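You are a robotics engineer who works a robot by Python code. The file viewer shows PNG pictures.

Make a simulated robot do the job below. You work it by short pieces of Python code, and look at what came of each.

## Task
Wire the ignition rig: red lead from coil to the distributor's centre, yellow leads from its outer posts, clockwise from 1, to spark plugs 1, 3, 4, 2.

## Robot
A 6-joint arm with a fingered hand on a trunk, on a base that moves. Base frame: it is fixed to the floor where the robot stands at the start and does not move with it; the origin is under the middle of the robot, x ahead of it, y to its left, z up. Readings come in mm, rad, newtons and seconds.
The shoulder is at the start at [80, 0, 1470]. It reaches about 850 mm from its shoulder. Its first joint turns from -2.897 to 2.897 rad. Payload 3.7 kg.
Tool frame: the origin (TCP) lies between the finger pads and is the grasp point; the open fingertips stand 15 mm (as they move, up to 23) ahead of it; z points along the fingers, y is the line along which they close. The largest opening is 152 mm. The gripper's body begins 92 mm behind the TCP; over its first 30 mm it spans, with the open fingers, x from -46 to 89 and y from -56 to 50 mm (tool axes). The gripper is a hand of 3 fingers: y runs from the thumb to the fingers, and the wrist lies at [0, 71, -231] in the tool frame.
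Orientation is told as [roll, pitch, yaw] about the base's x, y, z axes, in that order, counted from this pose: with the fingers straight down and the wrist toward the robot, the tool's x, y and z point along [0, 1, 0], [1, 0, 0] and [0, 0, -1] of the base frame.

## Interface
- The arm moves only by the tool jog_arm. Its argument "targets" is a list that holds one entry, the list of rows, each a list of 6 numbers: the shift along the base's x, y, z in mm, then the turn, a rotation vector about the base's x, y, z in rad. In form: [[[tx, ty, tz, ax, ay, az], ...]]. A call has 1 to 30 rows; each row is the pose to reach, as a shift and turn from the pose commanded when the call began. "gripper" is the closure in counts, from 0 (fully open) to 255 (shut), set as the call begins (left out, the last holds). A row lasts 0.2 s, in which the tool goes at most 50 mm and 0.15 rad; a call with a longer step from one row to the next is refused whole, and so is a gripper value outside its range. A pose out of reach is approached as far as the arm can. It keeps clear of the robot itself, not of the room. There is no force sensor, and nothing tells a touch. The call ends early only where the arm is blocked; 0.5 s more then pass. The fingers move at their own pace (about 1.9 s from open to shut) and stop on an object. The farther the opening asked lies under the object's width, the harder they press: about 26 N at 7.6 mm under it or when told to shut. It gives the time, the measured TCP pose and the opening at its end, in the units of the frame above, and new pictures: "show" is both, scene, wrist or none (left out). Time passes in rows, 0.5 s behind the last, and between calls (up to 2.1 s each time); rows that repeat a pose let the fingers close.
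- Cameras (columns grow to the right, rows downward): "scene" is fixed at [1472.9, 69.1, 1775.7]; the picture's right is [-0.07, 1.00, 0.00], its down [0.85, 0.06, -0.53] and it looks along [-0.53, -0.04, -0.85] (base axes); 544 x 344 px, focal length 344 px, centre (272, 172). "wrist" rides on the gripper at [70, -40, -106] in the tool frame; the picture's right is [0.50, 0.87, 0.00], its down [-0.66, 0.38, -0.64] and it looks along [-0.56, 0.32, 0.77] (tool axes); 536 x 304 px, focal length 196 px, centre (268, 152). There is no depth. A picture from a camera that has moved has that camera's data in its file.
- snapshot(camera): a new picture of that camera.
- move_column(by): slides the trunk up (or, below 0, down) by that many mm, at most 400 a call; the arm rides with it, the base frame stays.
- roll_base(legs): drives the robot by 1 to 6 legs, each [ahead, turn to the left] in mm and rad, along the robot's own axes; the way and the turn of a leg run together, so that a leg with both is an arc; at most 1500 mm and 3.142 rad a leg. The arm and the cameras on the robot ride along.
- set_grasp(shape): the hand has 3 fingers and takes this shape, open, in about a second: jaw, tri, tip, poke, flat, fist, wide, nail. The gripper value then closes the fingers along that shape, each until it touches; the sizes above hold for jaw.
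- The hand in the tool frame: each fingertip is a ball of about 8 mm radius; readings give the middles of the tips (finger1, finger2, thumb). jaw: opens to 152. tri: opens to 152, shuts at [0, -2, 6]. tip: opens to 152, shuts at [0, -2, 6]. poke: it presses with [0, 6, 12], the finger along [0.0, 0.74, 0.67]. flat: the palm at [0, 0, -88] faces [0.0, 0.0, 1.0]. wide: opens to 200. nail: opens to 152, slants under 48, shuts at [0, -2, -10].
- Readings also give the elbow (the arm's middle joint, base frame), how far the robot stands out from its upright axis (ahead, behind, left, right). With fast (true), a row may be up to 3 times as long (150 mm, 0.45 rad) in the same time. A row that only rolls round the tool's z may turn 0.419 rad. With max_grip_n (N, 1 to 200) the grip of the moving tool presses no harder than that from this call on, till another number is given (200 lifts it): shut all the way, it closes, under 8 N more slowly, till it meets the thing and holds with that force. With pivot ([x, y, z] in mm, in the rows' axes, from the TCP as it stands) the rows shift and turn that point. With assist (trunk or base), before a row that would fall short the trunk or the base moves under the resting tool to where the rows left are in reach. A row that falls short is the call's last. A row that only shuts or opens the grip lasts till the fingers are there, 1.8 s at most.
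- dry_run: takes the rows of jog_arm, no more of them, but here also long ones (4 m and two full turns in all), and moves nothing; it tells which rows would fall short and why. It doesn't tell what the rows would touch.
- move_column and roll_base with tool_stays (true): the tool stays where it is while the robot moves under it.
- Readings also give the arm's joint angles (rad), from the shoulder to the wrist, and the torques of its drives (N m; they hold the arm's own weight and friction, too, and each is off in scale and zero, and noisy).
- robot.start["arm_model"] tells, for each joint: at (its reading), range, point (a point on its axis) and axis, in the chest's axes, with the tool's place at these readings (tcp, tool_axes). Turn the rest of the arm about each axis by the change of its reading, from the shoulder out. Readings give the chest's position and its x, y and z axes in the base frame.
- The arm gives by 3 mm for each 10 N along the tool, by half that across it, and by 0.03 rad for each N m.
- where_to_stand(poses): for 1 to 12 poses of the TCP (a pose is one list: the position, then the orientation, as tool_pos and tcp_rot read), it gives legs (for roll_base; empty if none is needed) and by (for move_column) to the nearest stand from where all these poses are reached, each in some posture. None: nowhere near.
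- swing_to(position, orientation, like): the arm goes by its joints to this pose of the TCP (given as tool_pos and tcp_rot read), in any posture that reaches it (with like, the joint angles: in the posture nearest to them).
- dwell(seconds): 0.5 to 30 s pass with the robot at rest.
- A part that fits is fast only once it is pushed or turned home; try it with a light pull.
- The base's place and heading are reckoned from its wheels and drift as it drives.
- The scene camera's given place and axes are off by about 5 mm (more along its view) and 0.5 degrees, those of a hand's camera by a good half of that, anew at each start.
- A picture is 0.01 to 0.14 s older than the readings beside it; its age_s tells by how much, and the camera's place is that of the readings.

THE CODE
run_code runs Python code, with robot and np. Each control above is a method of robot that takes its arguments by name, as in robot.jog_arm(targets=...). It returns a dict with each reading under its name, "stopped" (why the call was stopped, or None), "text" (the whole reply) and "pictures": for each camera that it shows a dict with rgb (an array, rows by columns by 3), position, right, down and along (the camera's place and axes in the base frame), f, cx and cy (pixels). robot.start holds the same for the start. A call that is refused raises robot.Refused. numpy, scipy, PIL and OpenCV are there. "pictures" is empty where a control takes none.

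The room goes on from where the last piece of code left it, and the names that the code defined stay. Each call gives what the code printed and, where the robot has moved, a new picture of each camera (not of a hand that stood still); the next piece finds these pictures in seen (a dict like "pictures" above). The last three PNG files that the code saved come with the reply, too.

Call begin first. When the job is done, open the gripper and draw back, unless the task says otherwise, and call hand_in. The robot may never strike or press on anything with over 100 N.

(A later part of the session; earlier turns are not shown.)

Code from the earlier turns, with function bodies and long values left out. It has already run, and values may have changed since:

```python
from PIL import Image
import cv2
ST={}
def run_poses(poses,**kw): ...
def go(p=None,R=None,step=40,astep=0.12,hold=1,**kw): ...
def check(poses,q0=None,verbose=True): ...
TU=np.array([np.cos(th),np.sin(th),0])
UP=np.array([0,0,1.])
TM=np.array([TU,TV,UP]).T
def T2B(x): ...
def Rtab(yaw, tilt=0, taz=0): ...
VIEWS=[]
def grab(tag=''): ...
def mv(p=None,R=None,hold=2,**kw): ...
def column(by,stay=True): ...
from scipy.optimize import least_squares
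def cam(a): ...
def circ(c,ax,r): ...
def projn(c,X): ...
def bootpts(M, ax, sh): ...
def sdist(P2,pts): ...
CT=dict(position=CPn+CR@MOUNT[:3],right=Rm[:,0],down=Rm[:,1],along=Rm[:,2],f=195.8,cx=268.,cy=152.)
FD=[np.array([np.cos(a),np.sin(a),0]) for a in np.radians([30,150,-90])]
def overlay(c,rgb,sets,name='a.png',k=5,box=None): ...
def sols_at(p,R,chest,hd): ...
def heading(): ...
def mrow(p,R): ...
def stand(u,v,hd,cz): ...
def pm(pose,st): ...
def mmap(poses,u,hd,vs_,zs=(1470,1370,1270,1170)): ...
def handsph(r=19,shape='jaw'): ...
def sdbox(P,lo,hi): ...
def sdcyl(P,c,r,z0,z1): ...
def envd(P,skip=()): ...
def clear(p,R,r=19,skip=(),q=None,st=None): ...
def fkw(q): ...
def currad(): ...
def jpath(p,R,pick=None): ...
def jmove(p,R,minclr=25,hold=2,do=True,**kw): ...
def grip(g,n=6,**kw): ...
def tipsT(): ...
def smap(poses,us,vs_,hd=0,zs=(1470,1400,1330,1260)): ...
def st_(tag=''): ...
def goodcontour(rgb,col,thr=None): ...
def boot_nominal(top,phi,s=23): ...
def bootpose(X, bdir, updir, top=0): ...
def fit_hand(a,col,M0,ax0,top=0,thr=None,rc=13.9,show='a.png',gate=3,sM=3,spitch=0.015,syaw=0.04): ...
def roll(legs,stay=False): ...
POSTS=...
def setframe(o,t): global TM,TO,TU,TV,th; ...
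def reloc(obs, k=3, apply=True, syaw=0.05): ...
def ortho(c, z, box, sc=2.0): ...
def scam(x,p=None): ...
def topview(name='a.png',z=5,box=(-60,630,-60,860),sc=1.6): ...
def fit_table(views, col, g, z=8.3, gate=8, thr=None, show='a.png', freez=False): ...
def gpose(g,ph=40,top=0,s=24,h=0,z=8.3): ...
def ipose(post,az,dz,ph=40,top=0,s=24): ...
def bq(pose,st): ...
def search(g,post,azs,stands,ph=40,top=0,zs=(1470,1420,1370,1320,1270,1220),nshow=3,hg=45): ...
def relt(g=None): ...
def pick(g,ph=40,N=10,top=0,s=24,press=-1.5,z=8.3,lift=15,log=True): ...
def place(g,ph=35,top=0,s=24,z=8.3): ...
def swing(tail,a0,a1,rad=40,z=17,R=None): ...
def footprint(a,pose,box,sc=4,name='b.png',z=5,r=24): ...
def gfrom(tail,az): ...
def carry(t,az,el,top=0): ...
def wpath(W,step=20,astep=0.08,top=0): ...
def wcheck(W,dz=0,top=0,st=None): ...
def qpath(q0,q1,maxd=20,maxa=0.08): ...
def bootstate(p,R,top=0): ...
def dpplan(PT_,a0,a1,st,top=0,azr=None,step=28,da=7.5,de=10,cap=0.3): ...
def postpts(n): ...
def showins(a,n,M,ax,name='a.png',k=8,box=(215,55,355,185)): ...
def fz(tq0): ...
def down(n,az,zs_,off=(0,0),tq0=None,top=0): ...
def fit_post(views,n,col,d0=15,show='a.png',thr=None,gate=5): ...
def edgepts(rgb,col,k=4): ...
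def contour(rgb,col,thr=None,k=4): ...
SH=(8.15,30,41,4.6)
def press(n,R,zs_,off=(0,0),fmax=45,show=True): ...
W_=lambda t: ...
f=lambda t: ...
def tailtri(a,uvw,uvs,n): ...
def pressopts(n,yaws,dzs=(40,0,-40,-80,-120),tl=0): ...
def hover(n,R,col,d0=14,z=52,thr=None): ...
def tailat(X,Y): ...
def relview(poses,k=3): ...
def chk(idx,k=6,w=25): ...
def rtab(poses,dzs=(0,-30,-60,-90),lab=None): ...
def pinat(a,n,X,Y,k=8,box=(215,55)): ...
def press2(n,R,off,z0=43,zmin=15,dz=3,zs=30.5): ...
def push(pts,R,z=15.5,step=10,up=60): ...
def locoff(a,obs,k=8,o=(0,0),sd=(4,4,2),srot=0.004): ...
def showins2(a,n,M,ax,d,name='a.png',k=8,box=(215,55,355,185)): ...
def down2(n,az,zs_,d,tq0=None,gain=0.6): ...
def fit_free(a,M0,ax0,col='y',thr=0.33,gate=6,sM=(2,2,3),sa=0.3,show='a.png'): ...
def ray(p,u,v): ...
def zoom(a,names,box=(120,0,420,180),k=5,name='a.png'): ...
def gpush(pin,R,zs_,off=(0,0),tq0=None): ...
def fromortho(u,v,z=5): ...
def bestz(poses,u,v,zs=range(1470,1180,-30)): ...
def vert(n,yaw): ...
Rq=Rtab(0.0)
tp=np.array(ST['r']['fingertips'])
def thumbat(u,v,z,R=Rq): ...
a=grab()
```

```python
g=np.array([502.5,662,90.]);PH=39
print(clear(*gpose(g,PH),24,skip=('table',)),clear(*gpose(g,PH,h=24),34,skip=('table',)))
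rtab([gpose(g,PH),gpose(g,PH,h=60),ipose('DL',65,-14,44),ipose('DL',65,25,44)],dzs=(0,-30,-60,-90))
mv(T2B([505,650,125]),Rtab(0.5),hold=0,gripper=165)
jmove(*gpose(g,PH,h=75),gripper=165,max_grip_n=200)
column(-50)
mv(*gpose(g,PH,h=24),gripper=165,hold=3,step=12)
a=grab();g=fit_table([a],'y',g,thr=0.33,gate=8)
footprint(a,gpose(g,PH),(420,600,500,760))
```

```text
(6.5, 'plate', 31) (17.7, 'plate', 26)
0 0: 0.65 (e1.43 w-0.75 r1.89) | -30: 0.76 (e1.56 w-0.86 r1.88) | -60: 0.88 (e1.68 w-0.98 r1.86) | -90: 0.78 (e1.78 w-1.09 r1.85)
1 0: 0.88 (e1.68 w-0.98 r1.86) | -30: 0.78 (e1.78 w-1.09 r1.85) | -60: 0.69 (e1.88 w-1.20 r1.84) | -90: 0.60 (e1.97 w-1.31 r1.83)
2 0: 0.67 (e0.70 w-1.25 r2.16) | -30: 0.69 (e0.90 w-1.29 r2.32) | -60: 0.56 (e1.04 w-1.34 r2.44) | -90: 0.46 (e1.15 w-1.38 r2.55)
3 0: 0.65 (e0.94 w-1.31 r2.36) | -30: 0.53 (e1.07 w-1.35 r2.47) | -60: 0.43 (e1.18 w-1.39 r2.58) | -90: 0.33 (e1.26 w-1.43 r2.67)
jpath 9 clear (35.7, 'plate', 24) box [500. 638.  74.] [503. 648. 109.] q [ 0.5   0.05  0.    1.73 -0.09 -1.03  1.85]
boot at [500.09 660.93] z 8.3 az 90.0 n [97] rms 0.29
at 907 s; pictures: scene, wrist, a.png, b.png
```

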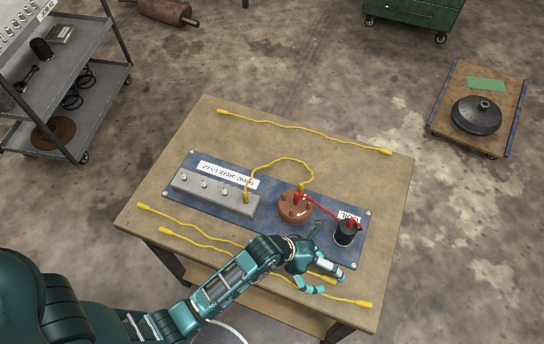

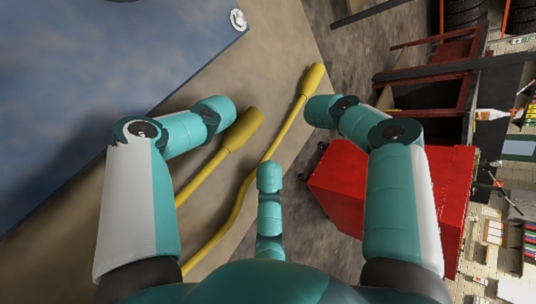

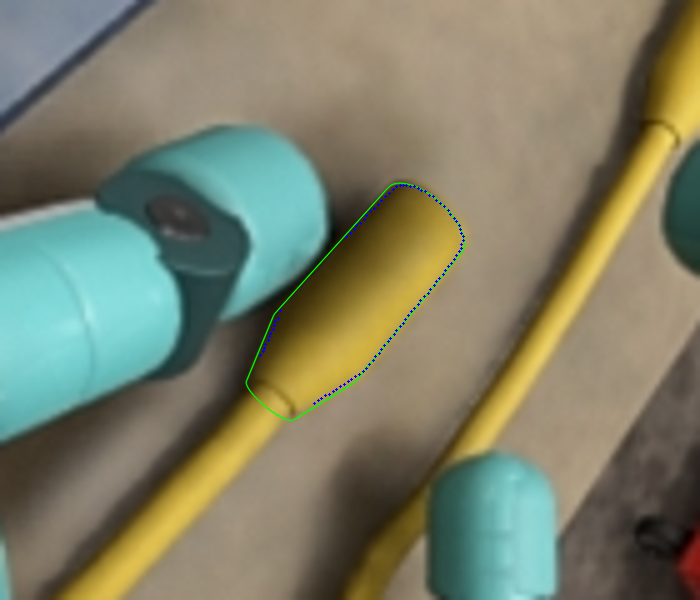

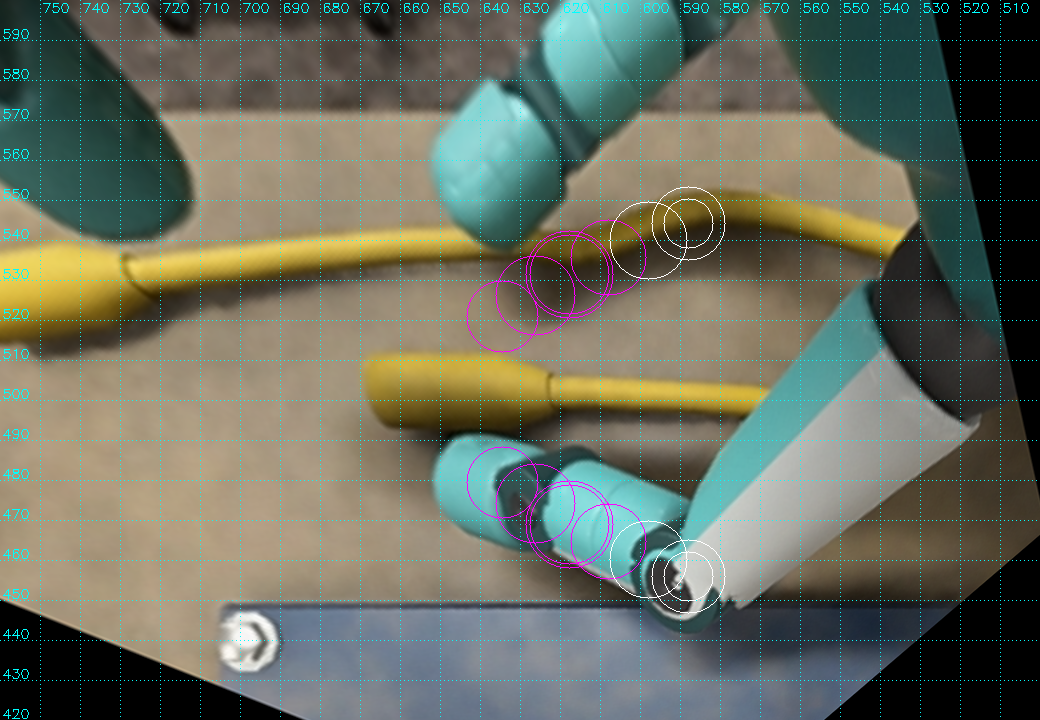

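```python
a,b=pick(g,PH,N=8,lift=20,s=23.5)
go(gripper=255,max_grip_n=9.5,hold=3);st_('9.5');b=grab()
BM,BA=fit_hand(b,'y',*boot_nominal(0,np.radians(PH),25),rc=18,thr=0.33,spitch=0.15)
s0=bootstate(ST['cp'],ST['cR']);print(s0)
```

```text
3 cmd-meas [ 0.17 -0.42 -2.02] gap 34.5 tipsT [[500.0, 657.7, 38.6], [521.5, 635.2, 8.8], [477.4, 635.0, 9.6]] tool [[20.8, 12.2, 5.5], [-22.2, 12.0, 6.8], [0.4, -25.8, 6.1]] tq [-0.38, 5.45, -0.42, 3.2, 0.25, 0.37, 0.02]
211 cmd-meas [-1.11  0.9  -1.42] gap 26.0 tipsT [[501.4, 648.8, 29.3], [515.3, 636.0, 12.4], [483.2, 634.9, 8.5]] tool [[12.8, 7.7, 3.2], [-12.5, 9.0, 3.9], [0.5, -20.5, 5.5]] tq [-0.07, 5.15, -0.25, 2.93, 0.08, 0.48, 0.09]
shut cmd-meas [-1.01  0.93 -2.42] gap 18.4 tipsT [[501.1, 641.3, 22.2], [513.8, 635.9, 10.2], [486.6, 636.5, 8.8]] tool [[4.4, 2.6, 1.6], [-13.0, 7.1, 4.9], [0.1, -16.7, 6.3]] tq [-0.23, 4.59, -0.31, 2.28, 0.47, 0.37, 0.14]
up cmd-meas [-0.05 -0.94  0.98] gap 17.9 tipsT [[500.2, 643.2, 40.3], [512.8, 637.7, 28.3], [484.3, 638.0, 26.2]] tool [[4.4, 2.6, 1.6], [-13.0, 7.1, 4.9], [0.1, -18.2, 6.4]] tq [-0.29, 5.56, -0.18, 3.91, -0.28, 0.57, -0.1]
9.5 cmd-meas [-0.18 -0.89  1.18] gap 17.5 tipsT [[500.0, 642.4, 40.8], [512.9, 637.7, 28.1], [485.4, 636.3, 28.2]] tool [[4.6, 2.4, 0.6], [-13.0, 7.1, 4.9], [0.2, -17.1, 3.8]] tq [-0.07, 6.01, -0.35, 4.0, -0.2, 0.58, -0.09]
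in hand M [ 4.43  2.03 32.21] ax [-0.45 -0.28 -0.85] chg(lat,up,ax) [-0.45 -6.51 -3.46] yaw,pitch [-0.98  7.5 ] tips dist [16.84 14.07 14.38] s [26.76 29.62 31.38] h [20.15  7.43  7.6 ] n 44 rms 0.23
[499.64 665.89  21.79   7.45  89.38]
at 916 s; pictures: scene, wrist, a.png
```

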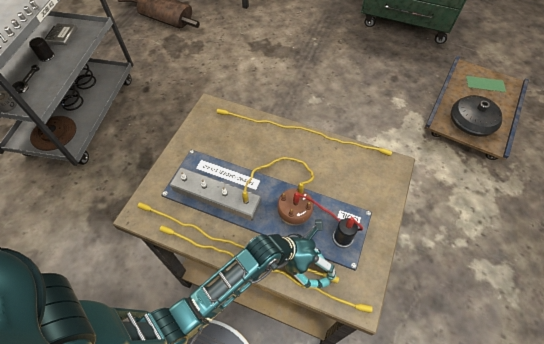

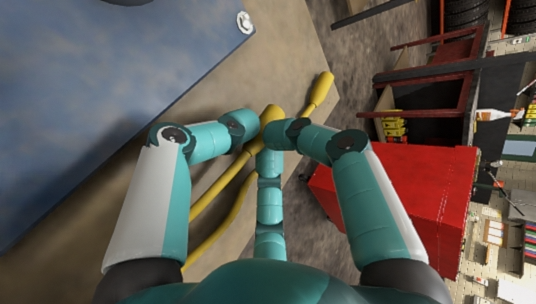

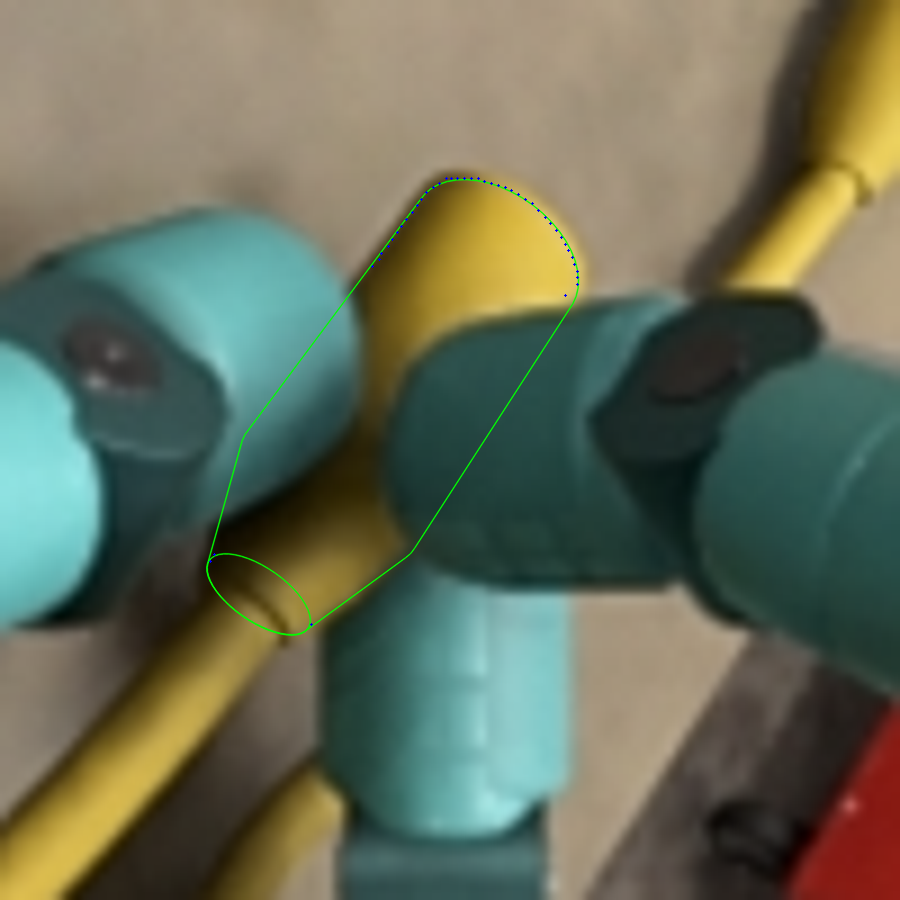

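```python
g2=g+[-5,0,0]
mv(*gpose(g2,PH,0,23.5,10),step=5,hold=1);mv(*gpose(g2,PH,0,23.5,3),step=4,hold=1);st_('low')
grip(203,5);mv(*gpose(g2,PH,0,23.5,24),step=8,hold=0);go(gripper=165,hold=4,max_grip_n=200)
a=grab();g=fit_table([a],'y',g2,thr=0.3,gate=8)
footprint(a,gpose(g,PH),(420,600,500,790))
```

```text
low cmd-meas [-0.11  0.17 -1.62] gap 16.2 tipsT [[494.5, 641.2, 25.8], [507.2, 636.9, 13.8], [480.4, 637.0, 13.8]] tool [[4.2, 1.7, 0.9], [-12.6, 6.6, 5.2], [1.0, -16.5, 5.2]] tq [-0.24, 5.52, -0.28, 4.07, -0.15, 0.51, -0.09]
boot at [493.89 664.73] z 8.3 az 90.6 n [115] rms 0.25
at 925 s; pictures: scene, wrist, a.png, b.png
```

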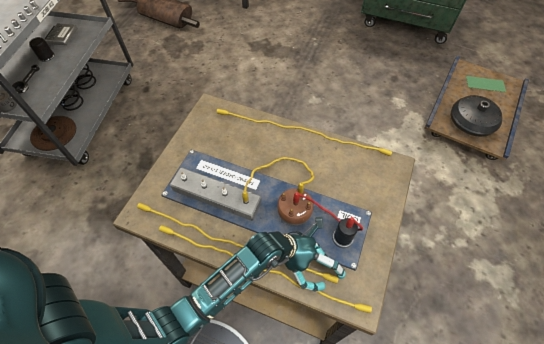

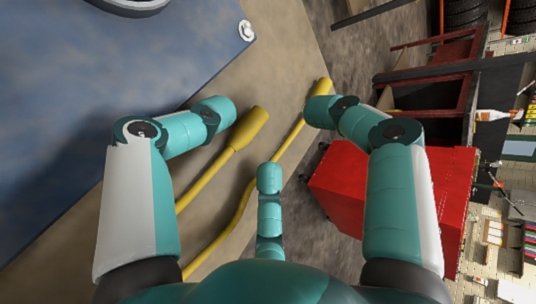

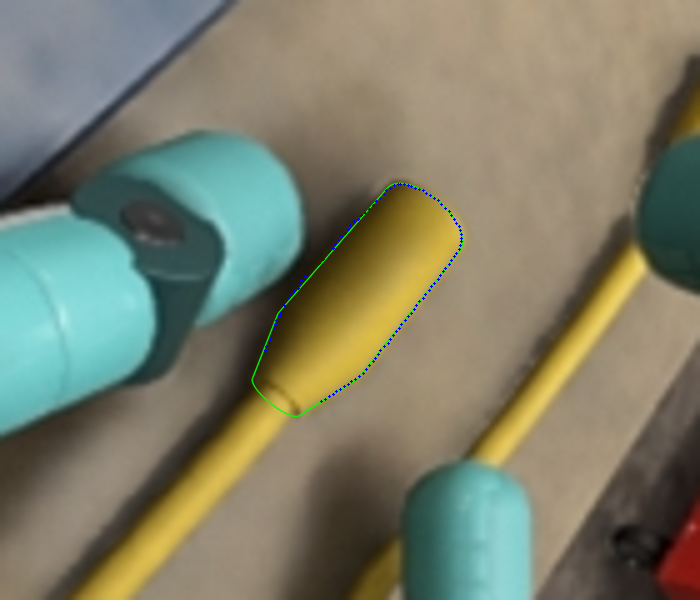

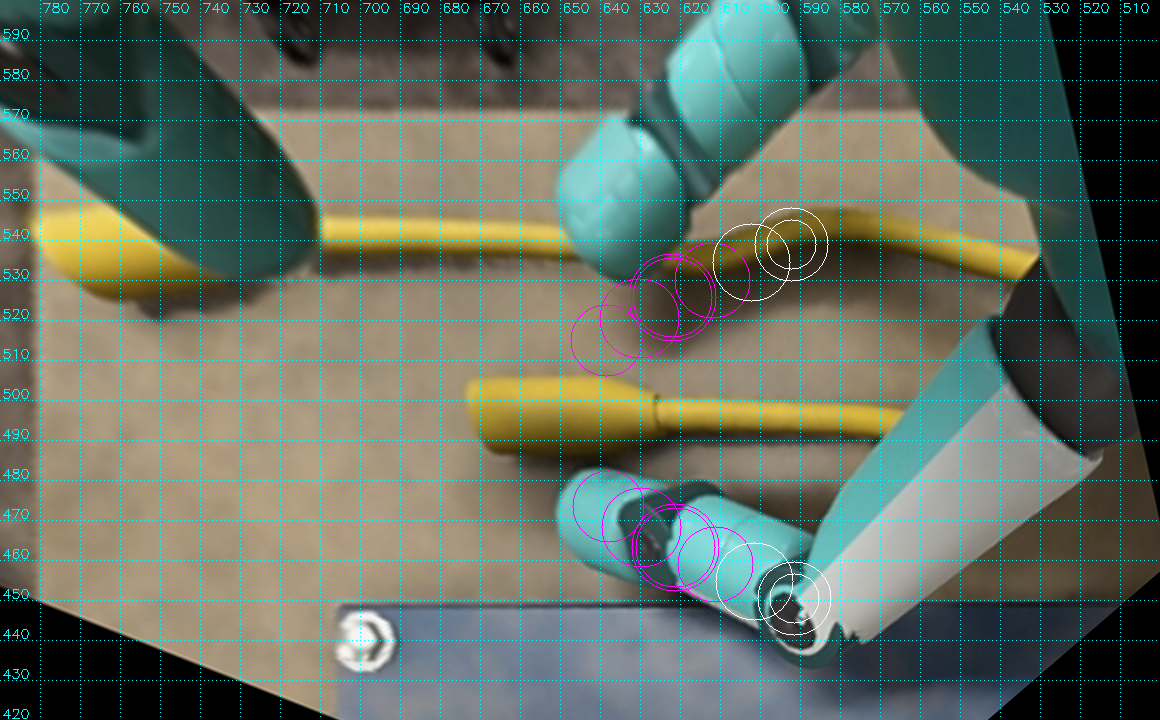

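```python
mv(*gpose(g,PH,h=70),step=15,hold=0)
Rq=Rtab(0.0)
jmove(thumbat(515,612,75),Rq,gripper=90)
tp=np.array(ST['r']['fingertips'])
mv(thumbat(515,611,18),Rq,step=12,hold=1);mv(thumbat(515,611,10),Rq,step=4,hold=1);st_('down')
mv(thumbat(535,611,10),Rq,step=5,hold=1);st_('end')
mv(thumbat(528,611,13),Rq,step=5,hold=0);mv(thumbat(528,611,80),Rq,step=15,hold=0,gripper=165)
PH=41
jmove(*gpose(g,PH,h=70),gripper=165)
mv(*gpose(g,PH,h=24),gripper=165,hold=3,step=12)
a=grab();g=fit_table([a],'y',g,thr=0.3,gate=8)
footprint(a,gpose(g,PH),(420,600,450,790))
```

```text
jpath 10 clear (41.4, 'table', 12) box [505. 612.  65.] [572. 642.  81.] q [ 0.96  0.2   0.    1.9   0.56 -1.64  2.35]
down cmd-meas [ 0.31 -0.43 -0.71] gap 97.6 tipsT [[600.5, 659.4, 11.1], [600.0, 561.1, 10.3], [514.7, 611.3, 10.7]] tool [[48.6, 29.3, 5.3], [-49.7, 28.6, 5.8], [0.7, -56.6, 5.5]] tq [-0.44, 6.5, -0.17, 3.53, 0.41, 0.36, -0.02]
end cmd-meas [-0.64 -1.36 -2.61] gap 97.7 tipsT [[621.4, 660.3, 13.0], [620.9, 562.0, 12.0], [535.6, 612.3, 12.7]] tool [[48.6, 29.3, 5.3], [-49.7, 28.6, 5.8], [0.7, -56.6, 5.5]] tq [-0.14, 5.97, -0.29, 3.48, 0.49, 0.25, -0.04]
jpath 10 clear (46.3, 'table', 12) box [494. 615.  69.] [577. 642.  88.] q [ 0.52  0.11  0.    1.85 -0.04 -1.23  1.82]
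boot at [493.98 664.88] z 8.3 az 90.4 n [118] rms 0.20
at 938 s; pictures: scene, wrist, a.png, b.png
```

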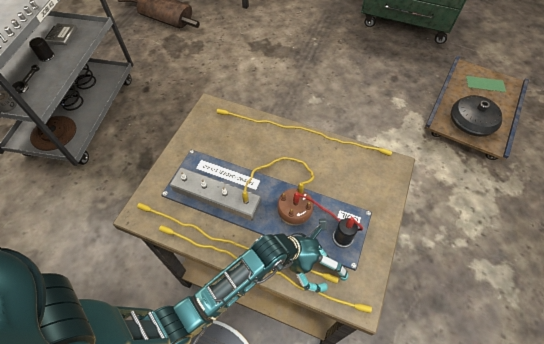

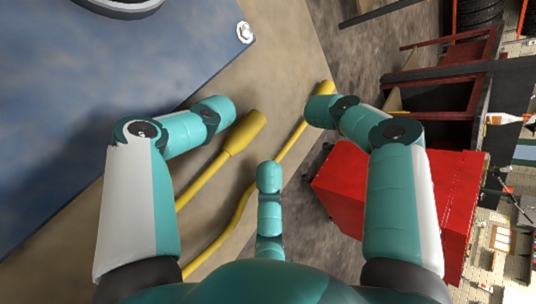

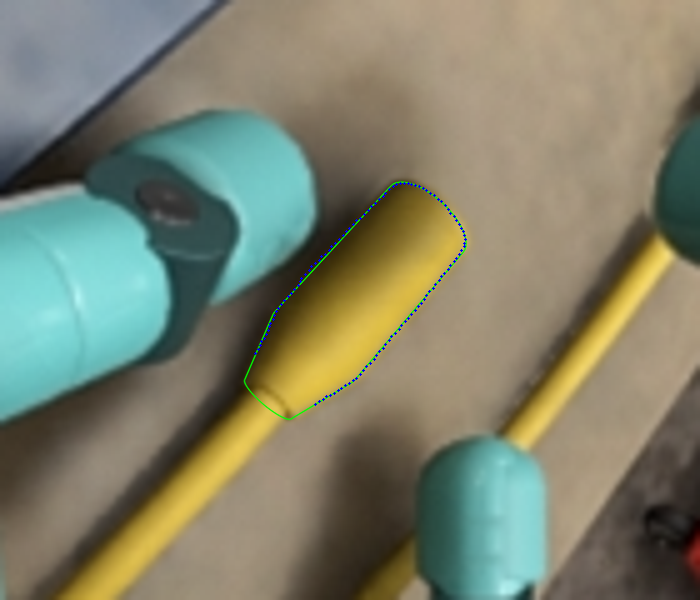

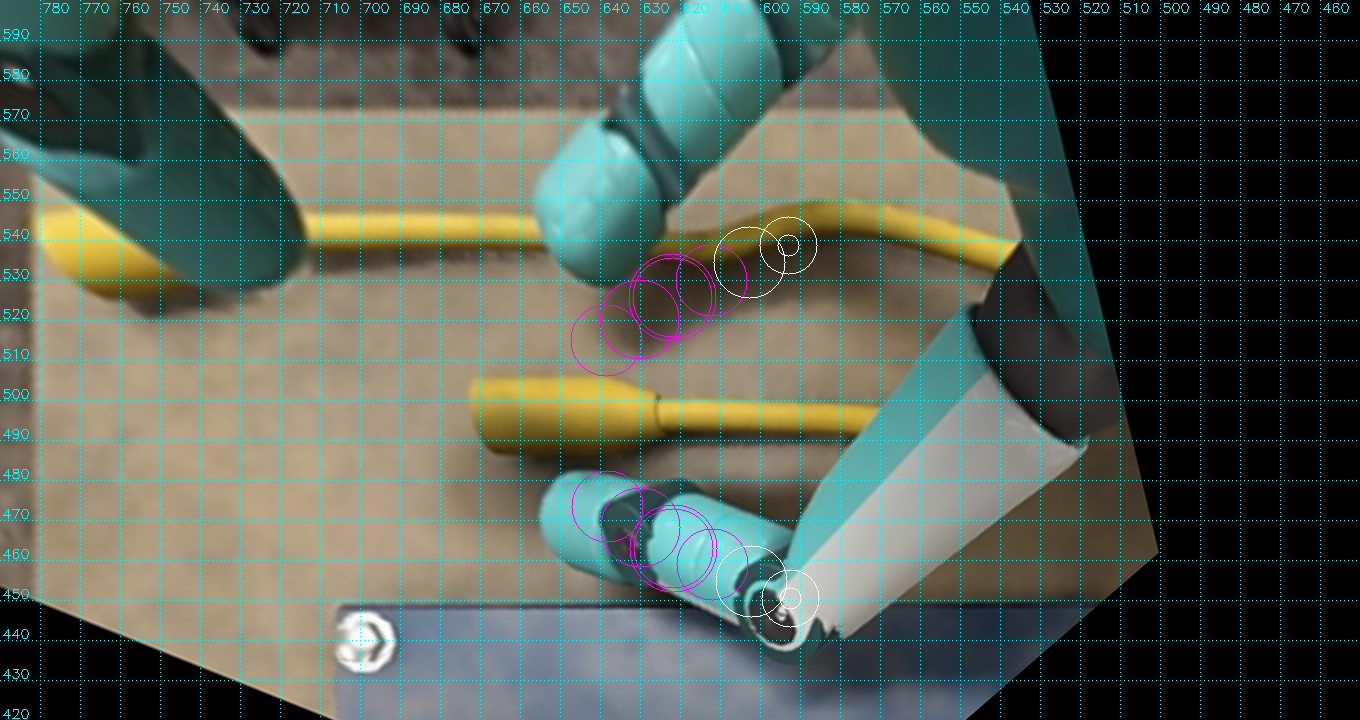

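```python
def land(g,ph,s=23.5,N=8):
    P=lambda h,dxy=(0,0):(gpose(g+[*dxy,0],ph,0,s,h))
    mv(*P(14),gripper=200,hold=3,step=10,max_grip_n=N)
    mv(*P(4),hold=1,step=5);st_('4')
    e=((ST['cp']-ST['p'])@TM)[:2]*0.6
    mv(*P(0,e),gripper=211,hold=2);st_('211')
    h=-1.5
    for k in range(3):
        mv(*P(h,e),hold=1);T=tipsT();print('h',h,T[1:,2].round(1),'err',((ST['p']-ST['cp'])@TM).round(1))
        if (ST['p']-ST['cp'])[2]>1.5 and T[1:,2].mean()<8.6:break
        h-=1.5
    return P,e
def close_lift(P,e,ph,lift=20):
    go(gripper=255,hold=9);st_('shut')
    mv(*P(lift,e),hold=2,step=6);go(gripper=255,max_grip_n=9.5,hold=3);st_('up');b=grab()
    return fit_hand(b,'y',*boot_nominal(0,np.radians(ph),25),rc=18,thr=0.33,spitch=0.15)
PH=42
Pf,e=land(g,PH)
a=grab();zoom(a,[],(200,80,340,200),7)
```

```text
4 cmd-meas [ 1.25 -1.97  0.45] gap 32.1 tipsT [[492.5, 664.6, 35.5], [513.1, 640.5, 7.5], [472.2, 640.3, 9.3]] tool [[20.7, 11.7, 6.0], [-21.6, 10.9, 6.5], [0.1, -23.8, 5.7]] tq [0.01, 5.4, -0.14, 3.77, 0.01, 0.45, -0.09]
211 cmd-meas [ 0.56 -0.6   0.15] gap 24.7 tipsT [[494.2, 656.3, 27.0], [510.3, 639.4, 7.0], [479.1, 639.0, 8.5]] tool [[14.2, 8.2, 4.9], [-16.5, 8.9, 5.5], [-0.1, -17.6, 4.6]] tq [-0.31, 5.98, -0.3, 3.7, -0.15, 0.41, -0.02]
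h -1.5 [6.7 7.9] err [-0.8  0.5  1. ]
h -3.0 [6.8 7.4] err [-0.5  0.6  2.6]
at 943 s; pictures: scene, wrist, a.png
```

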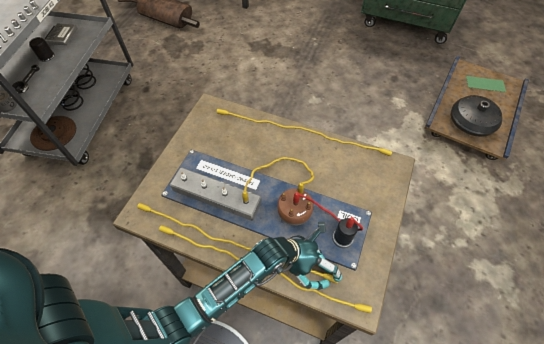

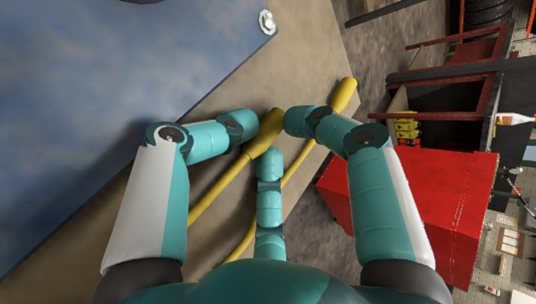

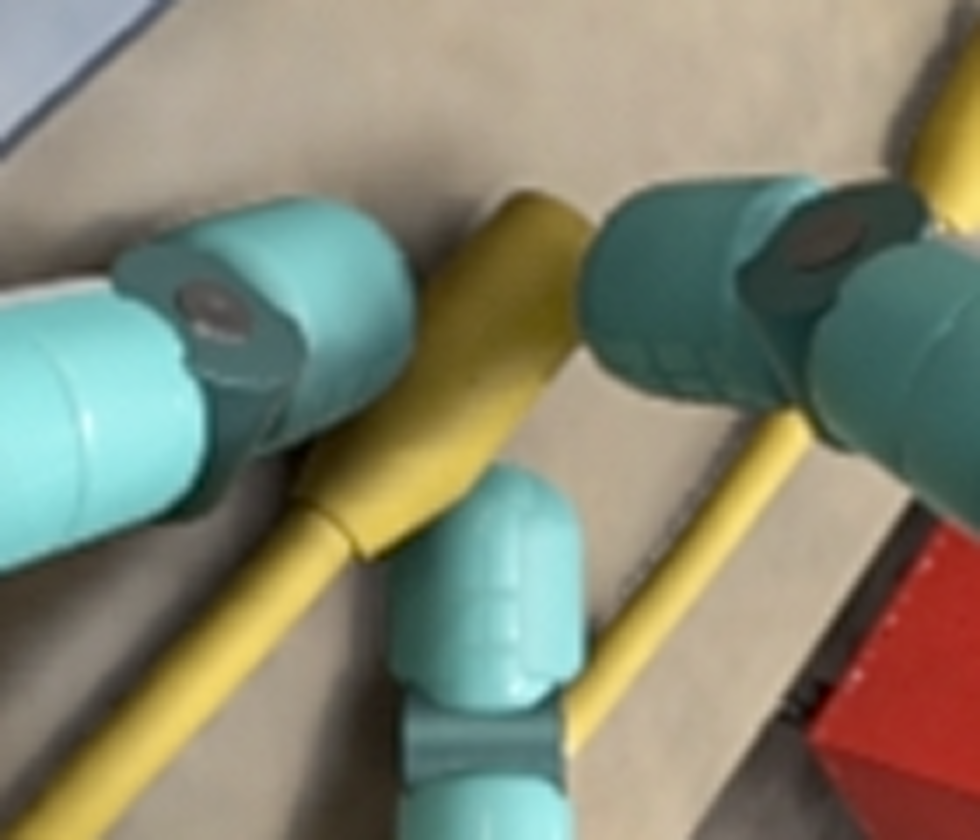

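```python
BM,BA=close_lift(Pf,e,PH)
s0=bootstate(ST['cp'],ST['cR']);print(s0)
print([(az,clear(*carry(np.array(POSTS['DL'])+[0,0,-10],az,90),17,skip=('DL','cap'))) for az in (58,62,65,68,72)])
```

```text
shut cmd-meas [ 1.38 -0.49 -1.75] gap 21.5 tipsT [[492.9, 650.9, 21.9], [508.1, 640.2, 6.5], [480.0, 639.7, 7.8]] tool [[8.8, 4.5, 3.7], [-14.9, 8.3, 5.7], [-0.3, -15.7, 4.9]] tq [0.36, 4.66, -0.3, 2.32, 0.05, 0.09, 0.11]
up cmd-meas [0.52 0.03 0.45] gap 18.7 tipsT [[494.4, 651.6, 43.2], [508.3, 639.8, 28.9], [479.3, 639.5, 28.1]] tool [[9.5, 5.7, 4.2], [-13.5, 8.3, 4.9], [0.4, -17.1, 5.5]] tq [-0.38, 6.08, -0.35, 3.83, -0.15, 0.6, -0.12]
in hand M [ 6.8   5.84 28.76] ax [-0.54 -0.37 -0.76] chg(lat,up,ax) [ 1.66 -2.74 -3.16] yaw,pitch [-2.92  1.33] tips dist [17.74 14.08 15.35] s [17.2  28.09 29.54] h [18.12  3.82  2.92] n 47 rms 0.41
[496.36 668.37  25.56   1.33  88.63]
[(58, (13.8, 'CO', 38)), (62, (16.1, 'CO', 38)), (65, (17.1, 'DC', 12)), (68, (16.1, 'CO', 10)), (72, (10.7, 'CO', 10))]
at 948 s; pictures: scene, wrist, a.png
```

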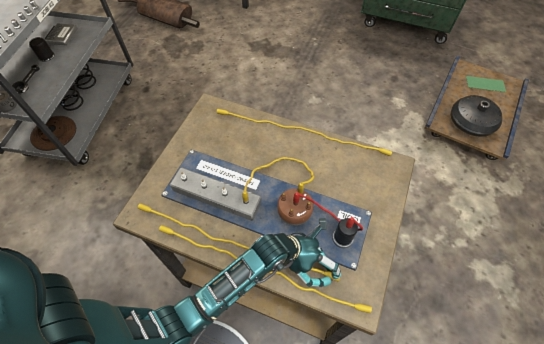

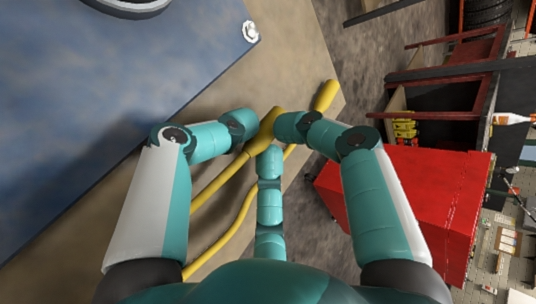

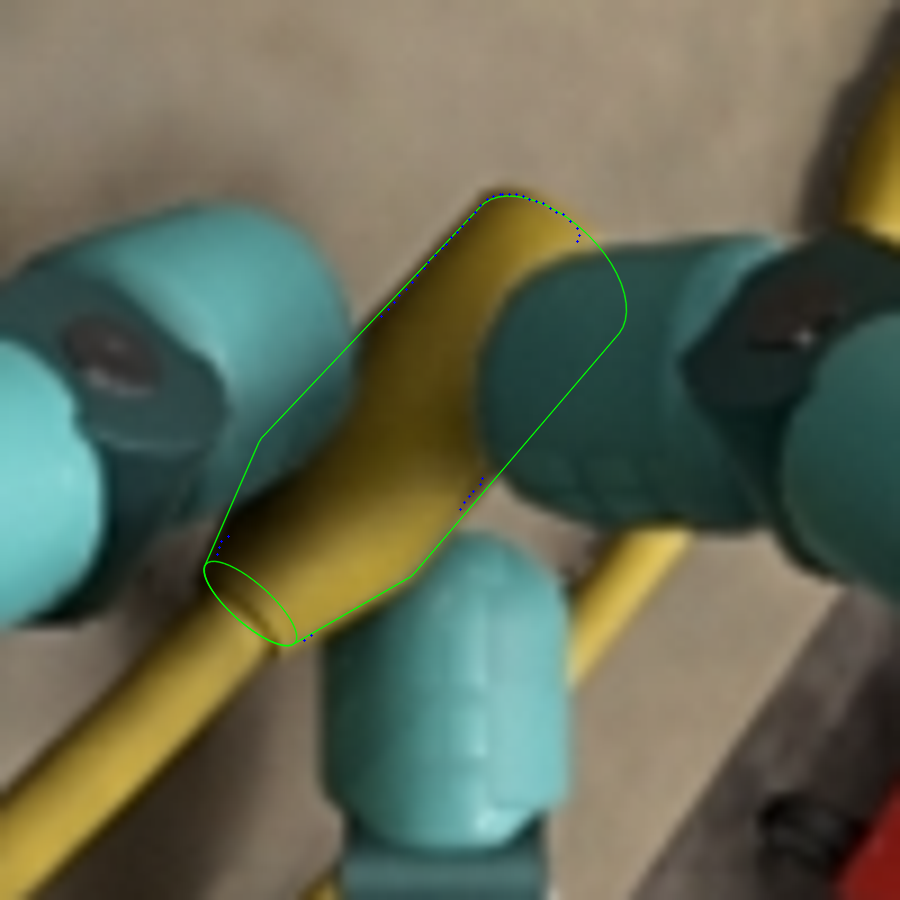

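```python
def fit_hand2(a,M0,ax0,sg=25.3,ss=1.0,thr=0.3,show='a.png',gate=3.5,h0=1.0,sh=1.5):
    e2=FD[0]-ax0*(FD[0]@ax0);e2/=np.linalg.norm(e2);e1=np.cross(e2,ax0)
    def un(x):
        ax=ax0+e1*x[3]+e2*x[4];return M0+e1*x[0]+e2*x[1]+ax0*x[2],ax/np.linalg.norm(ax)
    pts=goodcontour(a['rgb'],'y',thr);x=np.zeros(6)
    def geo(x):
        M,ax=un(x);v=a['tips']-M;w=v-np.outer(v@ax,ax);up=FD[0]-ax*(FD[0]@ax);up/=np.linalg.norm(up)
        return np.linalg.norm(w,axis=1),v@ax,w@up
    for gt in (gate,2.2,1.5):
        M,ax=un(x);dd=sdist(projn(CT,bootpts(M,ax,SH)),pts)-x[5];tl=projn(CT,M+ax*(SH[2]+3))[0]
        sel=pts[(abs(dd)<gt)&(np.linalg.norm(pts-tl,axis=1)>11)]
        def f(x):
            M,ax=un(x);dd,s_,h_=geo(x)
            return np.r_[(sdist(projn(CT,bootpts(M,ax,SH)),sel)-x[5])/0.5*np.sqrt(12/max(len(sel),12)),(dd[1]-dd[2])/1.0,min(dd[0]-16.5,0)/0.8,(s_[1:].mean()-sg)/ss,(h_[1:].mean()-h0)/sh,x[:3]/4,x[3]/0.05,x[4]/0.12,x[5]/0.7]
        r=least_squares(f,x,loss='soft_l1',f_scale=1.5);x=r.x
    M,ax=un(x);dd,s_,h_=geo(x)
    print('in hand M',M,'slant %.1f'%np.degrees(np.arccos(-ax[2])),'chg(lat,up,ax)',x[:3],'yaw,pitch',np.degrees(x[3:5]),'bias %.2f'%x[5],'dist',dd,'s',s_,'h',h_,'n',len(sel))
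    if show:
        box=(220,85,320,185);im=overlay(CT,(255*(a['rgb']/255.)**0.7).astype(np.uint8),[(bootpts(M,ax,SH),(0,255,0),True),(circ(M+ax*SH[2],ax,SH[3]),(0,255,0),True)],None,9,box)
        for p in sel: cv2.circle(im,tuple(((p-box[:2])*9).astype(int)),1,(0,0,255),-1)
        Image.fromarray(im).save(show)
    return M,ax
b=VIEWS[-1]
BM,BA=fit_hand2(b,*boot_nominal(0,np.radians(PH),25))
s0=bootstate(ST['cp'],ST['cR']);print(s0)
print([(az,clear(*carry(np.array(POSTS['DL'])+[0,0,-10],az,90),17,skip=('DL','cap'))) for az in (58,62,65,68,72)])
W=dpplan([s0[:3],(490,670,90),(470,640,165),(410,570,170),(365,535,155),(353.1,526.2,132)],(s0[4],s0[3]),(65,90),(ST['chest'],heading()),azr=(50,95),step=20,cap=0.25)
wcheck(W)
```

```text
in hand M [ 9.03  4.51 26.08] slant 43.8 chg(lat,up,ax) [-0.61  0.   -2.02] yaw,pitch [ 0.19 -1.78] bias -0.71 dist [15.87 14.58 14.53] s [15.11 27.53 27.46] h [15.86  1.98  0.99] n 43
[494.1  667.21  28.3   -1.78  90.49]
[(58, (6.9, 'CO', 38)), (62, (11.5, 'CO', 38)), (65, (13.5, 'CO', 10)), (68, (9.1, 'CO', 10)), (72, (3.8, 'CO', 10))]
min margin 0.25 az [90.0, 80.0, 72.0, 72.0, 72.0, 72.0, 72.0, 72.0, 65.0, 65.0, 65.0, 65.0, 65.0, 65.0, 65.0, 65.0, 65.0, 65.0, 65.0, 65.0] el [-2.0, 10.0, 20.0, 30.0, 40.0, 50.0, 60.0, 70.0, 80.0, 80.0, 80.0, 80.0, 90.0, 90.0, 90.0, 90.0, 90.0, 90.0, 90.0, 90.0] clear (18.9, 'table')
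[(0.87, (18.9, 'table')), (0.72, (20.4, 'CO')), (0.58, (25.2, 'coil')), (0.45, (36.0, 'coil')), (0.35, (42.7, 'CO')), (0.29, (46.9, 'CO')), (0.26, (56.9, 'CO')), (0.25, (62.7, 'CO')), (0.31, (69.7, 'CO')), (0.3, (74.1, 'CO')), (0.32, (65.9, 'CO')), (0.34, (61.1, 'CO')), (0.39, (59.2, 'CO')), (0.4, (56.8, 'CO')), (0.37, (53.2, 'CO')), (0.37, (46.3, 'CO')), (0.38, (36.7, 'CO')), (0.38, (32.5, 'CO')), (0.42, (28.6, 'CO')), (0.45, (21.8, 'DC'))]
at 948 s; pictures: a.png
```

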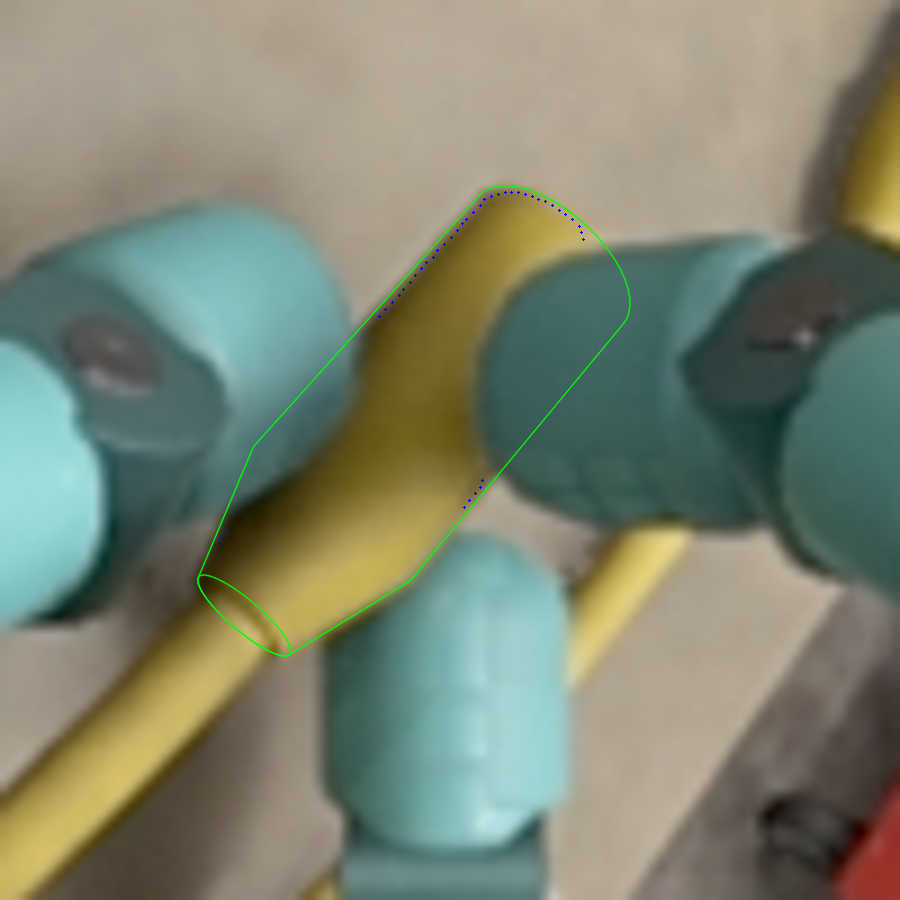

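```python
W=dpplan([s0[:3],(503,665,90),(495,600,165),(440,545,160),(375,528,140),(353.1,526.2,132)],(s0[4],s0[3]),(64,90),(ST['chest'],heading()),azr=(49,95),step=20,cap=0.25)
wcheck(W)
Ps=wpath(W,step=14,astep=0.06);ok=check(Ps) is not None;print(len(Ps),ok)
run_poses(Ps+[Ps[-1]]*3);st_('over')
a=grab()
BM2,BA2=fit_hand2(a,BM,BA,sg=27,show='b.png')
showins2(a,'DL',BM2,BA2,np.zeros(3));
```

```text
min margin 0.27 az [90.0, 86.0, 79.0, 72.0, 64.0, 64.0, 64.0, 64.0, 64.0, 64.0, 64.0, 64.0, 64.0, 64.0, 64.0, 64.0, 64.0, 64.0, 64.0, 64.0] el [-2.0, 10.0, 20.0, 30.0, 40.0, 50.0, 60.0, 70.0, 80.0, 90.0, 90.0, 90.0, 90.0, 90.0, 90.0, 90.0, 90.0, 90.0, 90.0, 90.0] clear (18.9, 'table')
[(0.87, (18.9, 'table')), (0.69, (31.5, 'CO')), (0.54, (39.0, 'CO')), (0.44, (43.4, 'coil')), (0.38, (52.3, 'CO')), (0.32, (59.4, 'CO')), (0.28, (70.9, 'CO')), (0.27, (82.5, 'CO')), (0.27, (90.6, 'CO')), (0.28, (100.0, 'CO')), (0.31, (92.2, 'CO')), (0.34, (87.3, 'CO')), (0.32, (85.7, 'CO')), (0.3, (82.3, 'CO')), (0.32, (69.9, 'CO')), (0.34, (59.4, 'CO')), (0.36, (47.1, 'DC')), (0.38, (36.4, 'DC')), (0.41, (29.2, 'DC')), (0.43, (21.6, 'DC'))]
ok; min margin 0.27 end [ 0.78  0.62  0.    1.17  1.17 -1.37  2.57]
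49 True
over cmd-meas [ 1.46 -0.1   1.59] gap 0.0 tipsT [[355.7, 535.5, 145.9], [358.0, 526.2, 154.0], [348.4, 532.2, 153.5]] tool [[6.2, 2.5, 7.9], [-6.3, 2.4, 7.2], [0.4, -6.8, 6.7]] tq [-0.1, 10.65, -0.34, 3.69, 1.02, 0.24, 0.12]
in hand M [ 7.21  2.64 32.68] slant 40.8 chg(lat,up,ax) [-0.68 -6.38 -3.04] yaw,pitch [-0.22  3.01] bias 0.00 dist [15.47 10.1  10.11] s [19.39 27.02 26.61] h [15.46  7.68  8.92] n 0
mouth-pin [-4.6 -5.6 21.1] axis [0.02 0.05 1.  ]
at 958 s; pictures: scene, wrist, b.png, a.png
```

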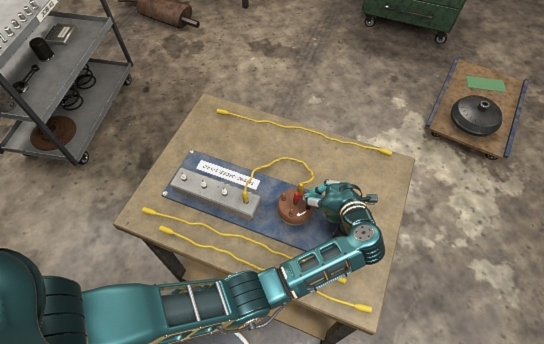

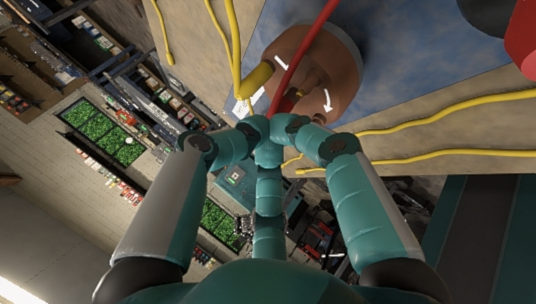

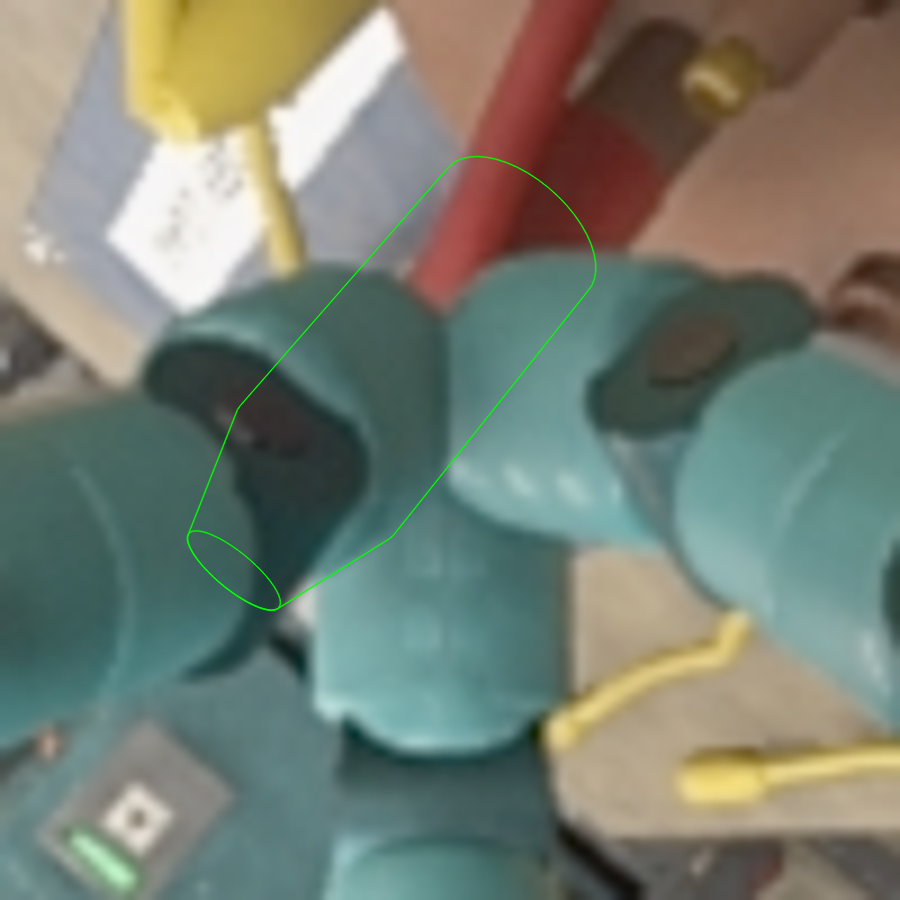

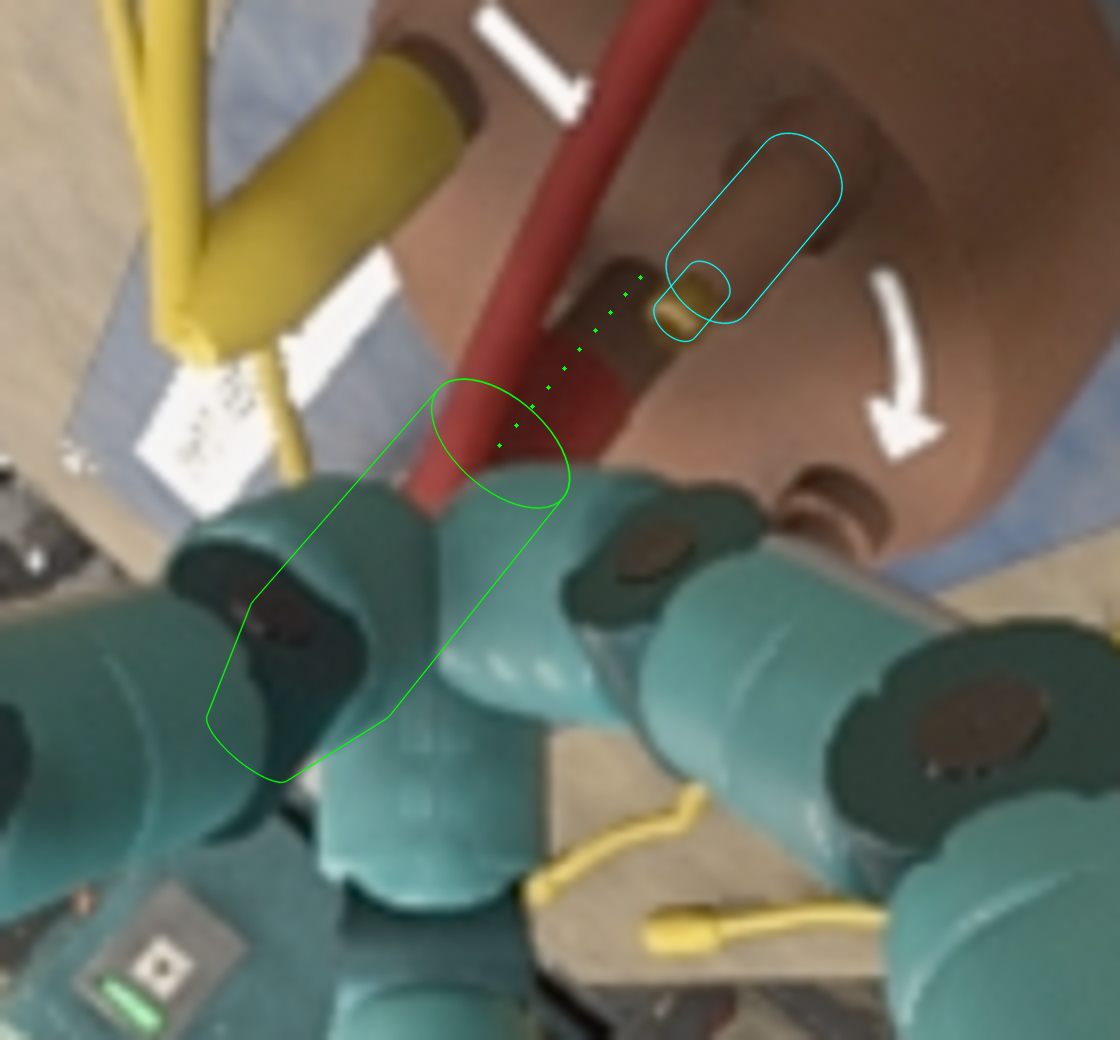

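```python
mv(ST['cp']+UP*50+TU*20,step=15,hold=0,gripper=150,max_grip_n=200)
mv(ST['cp']+TU*90,step=20,hold=0)
jmove(T2B([505,640,135]),Rtab(0.5),gripper=60)
a=grab();Image.fromarray(ortho(cam(a),4,(400,600,450,800),4)).save('a.png')
topview('b.png')
```

```text
jpath 8 clear (71.2, 'coil', 24) box [471. 547. 135.] [505. 640. 193.] q [ 0.9   0.52  0.    1.62  0.73 -1.89  2.06]
at 963 s; pictures: scene, wrist, a.png, b.png
```

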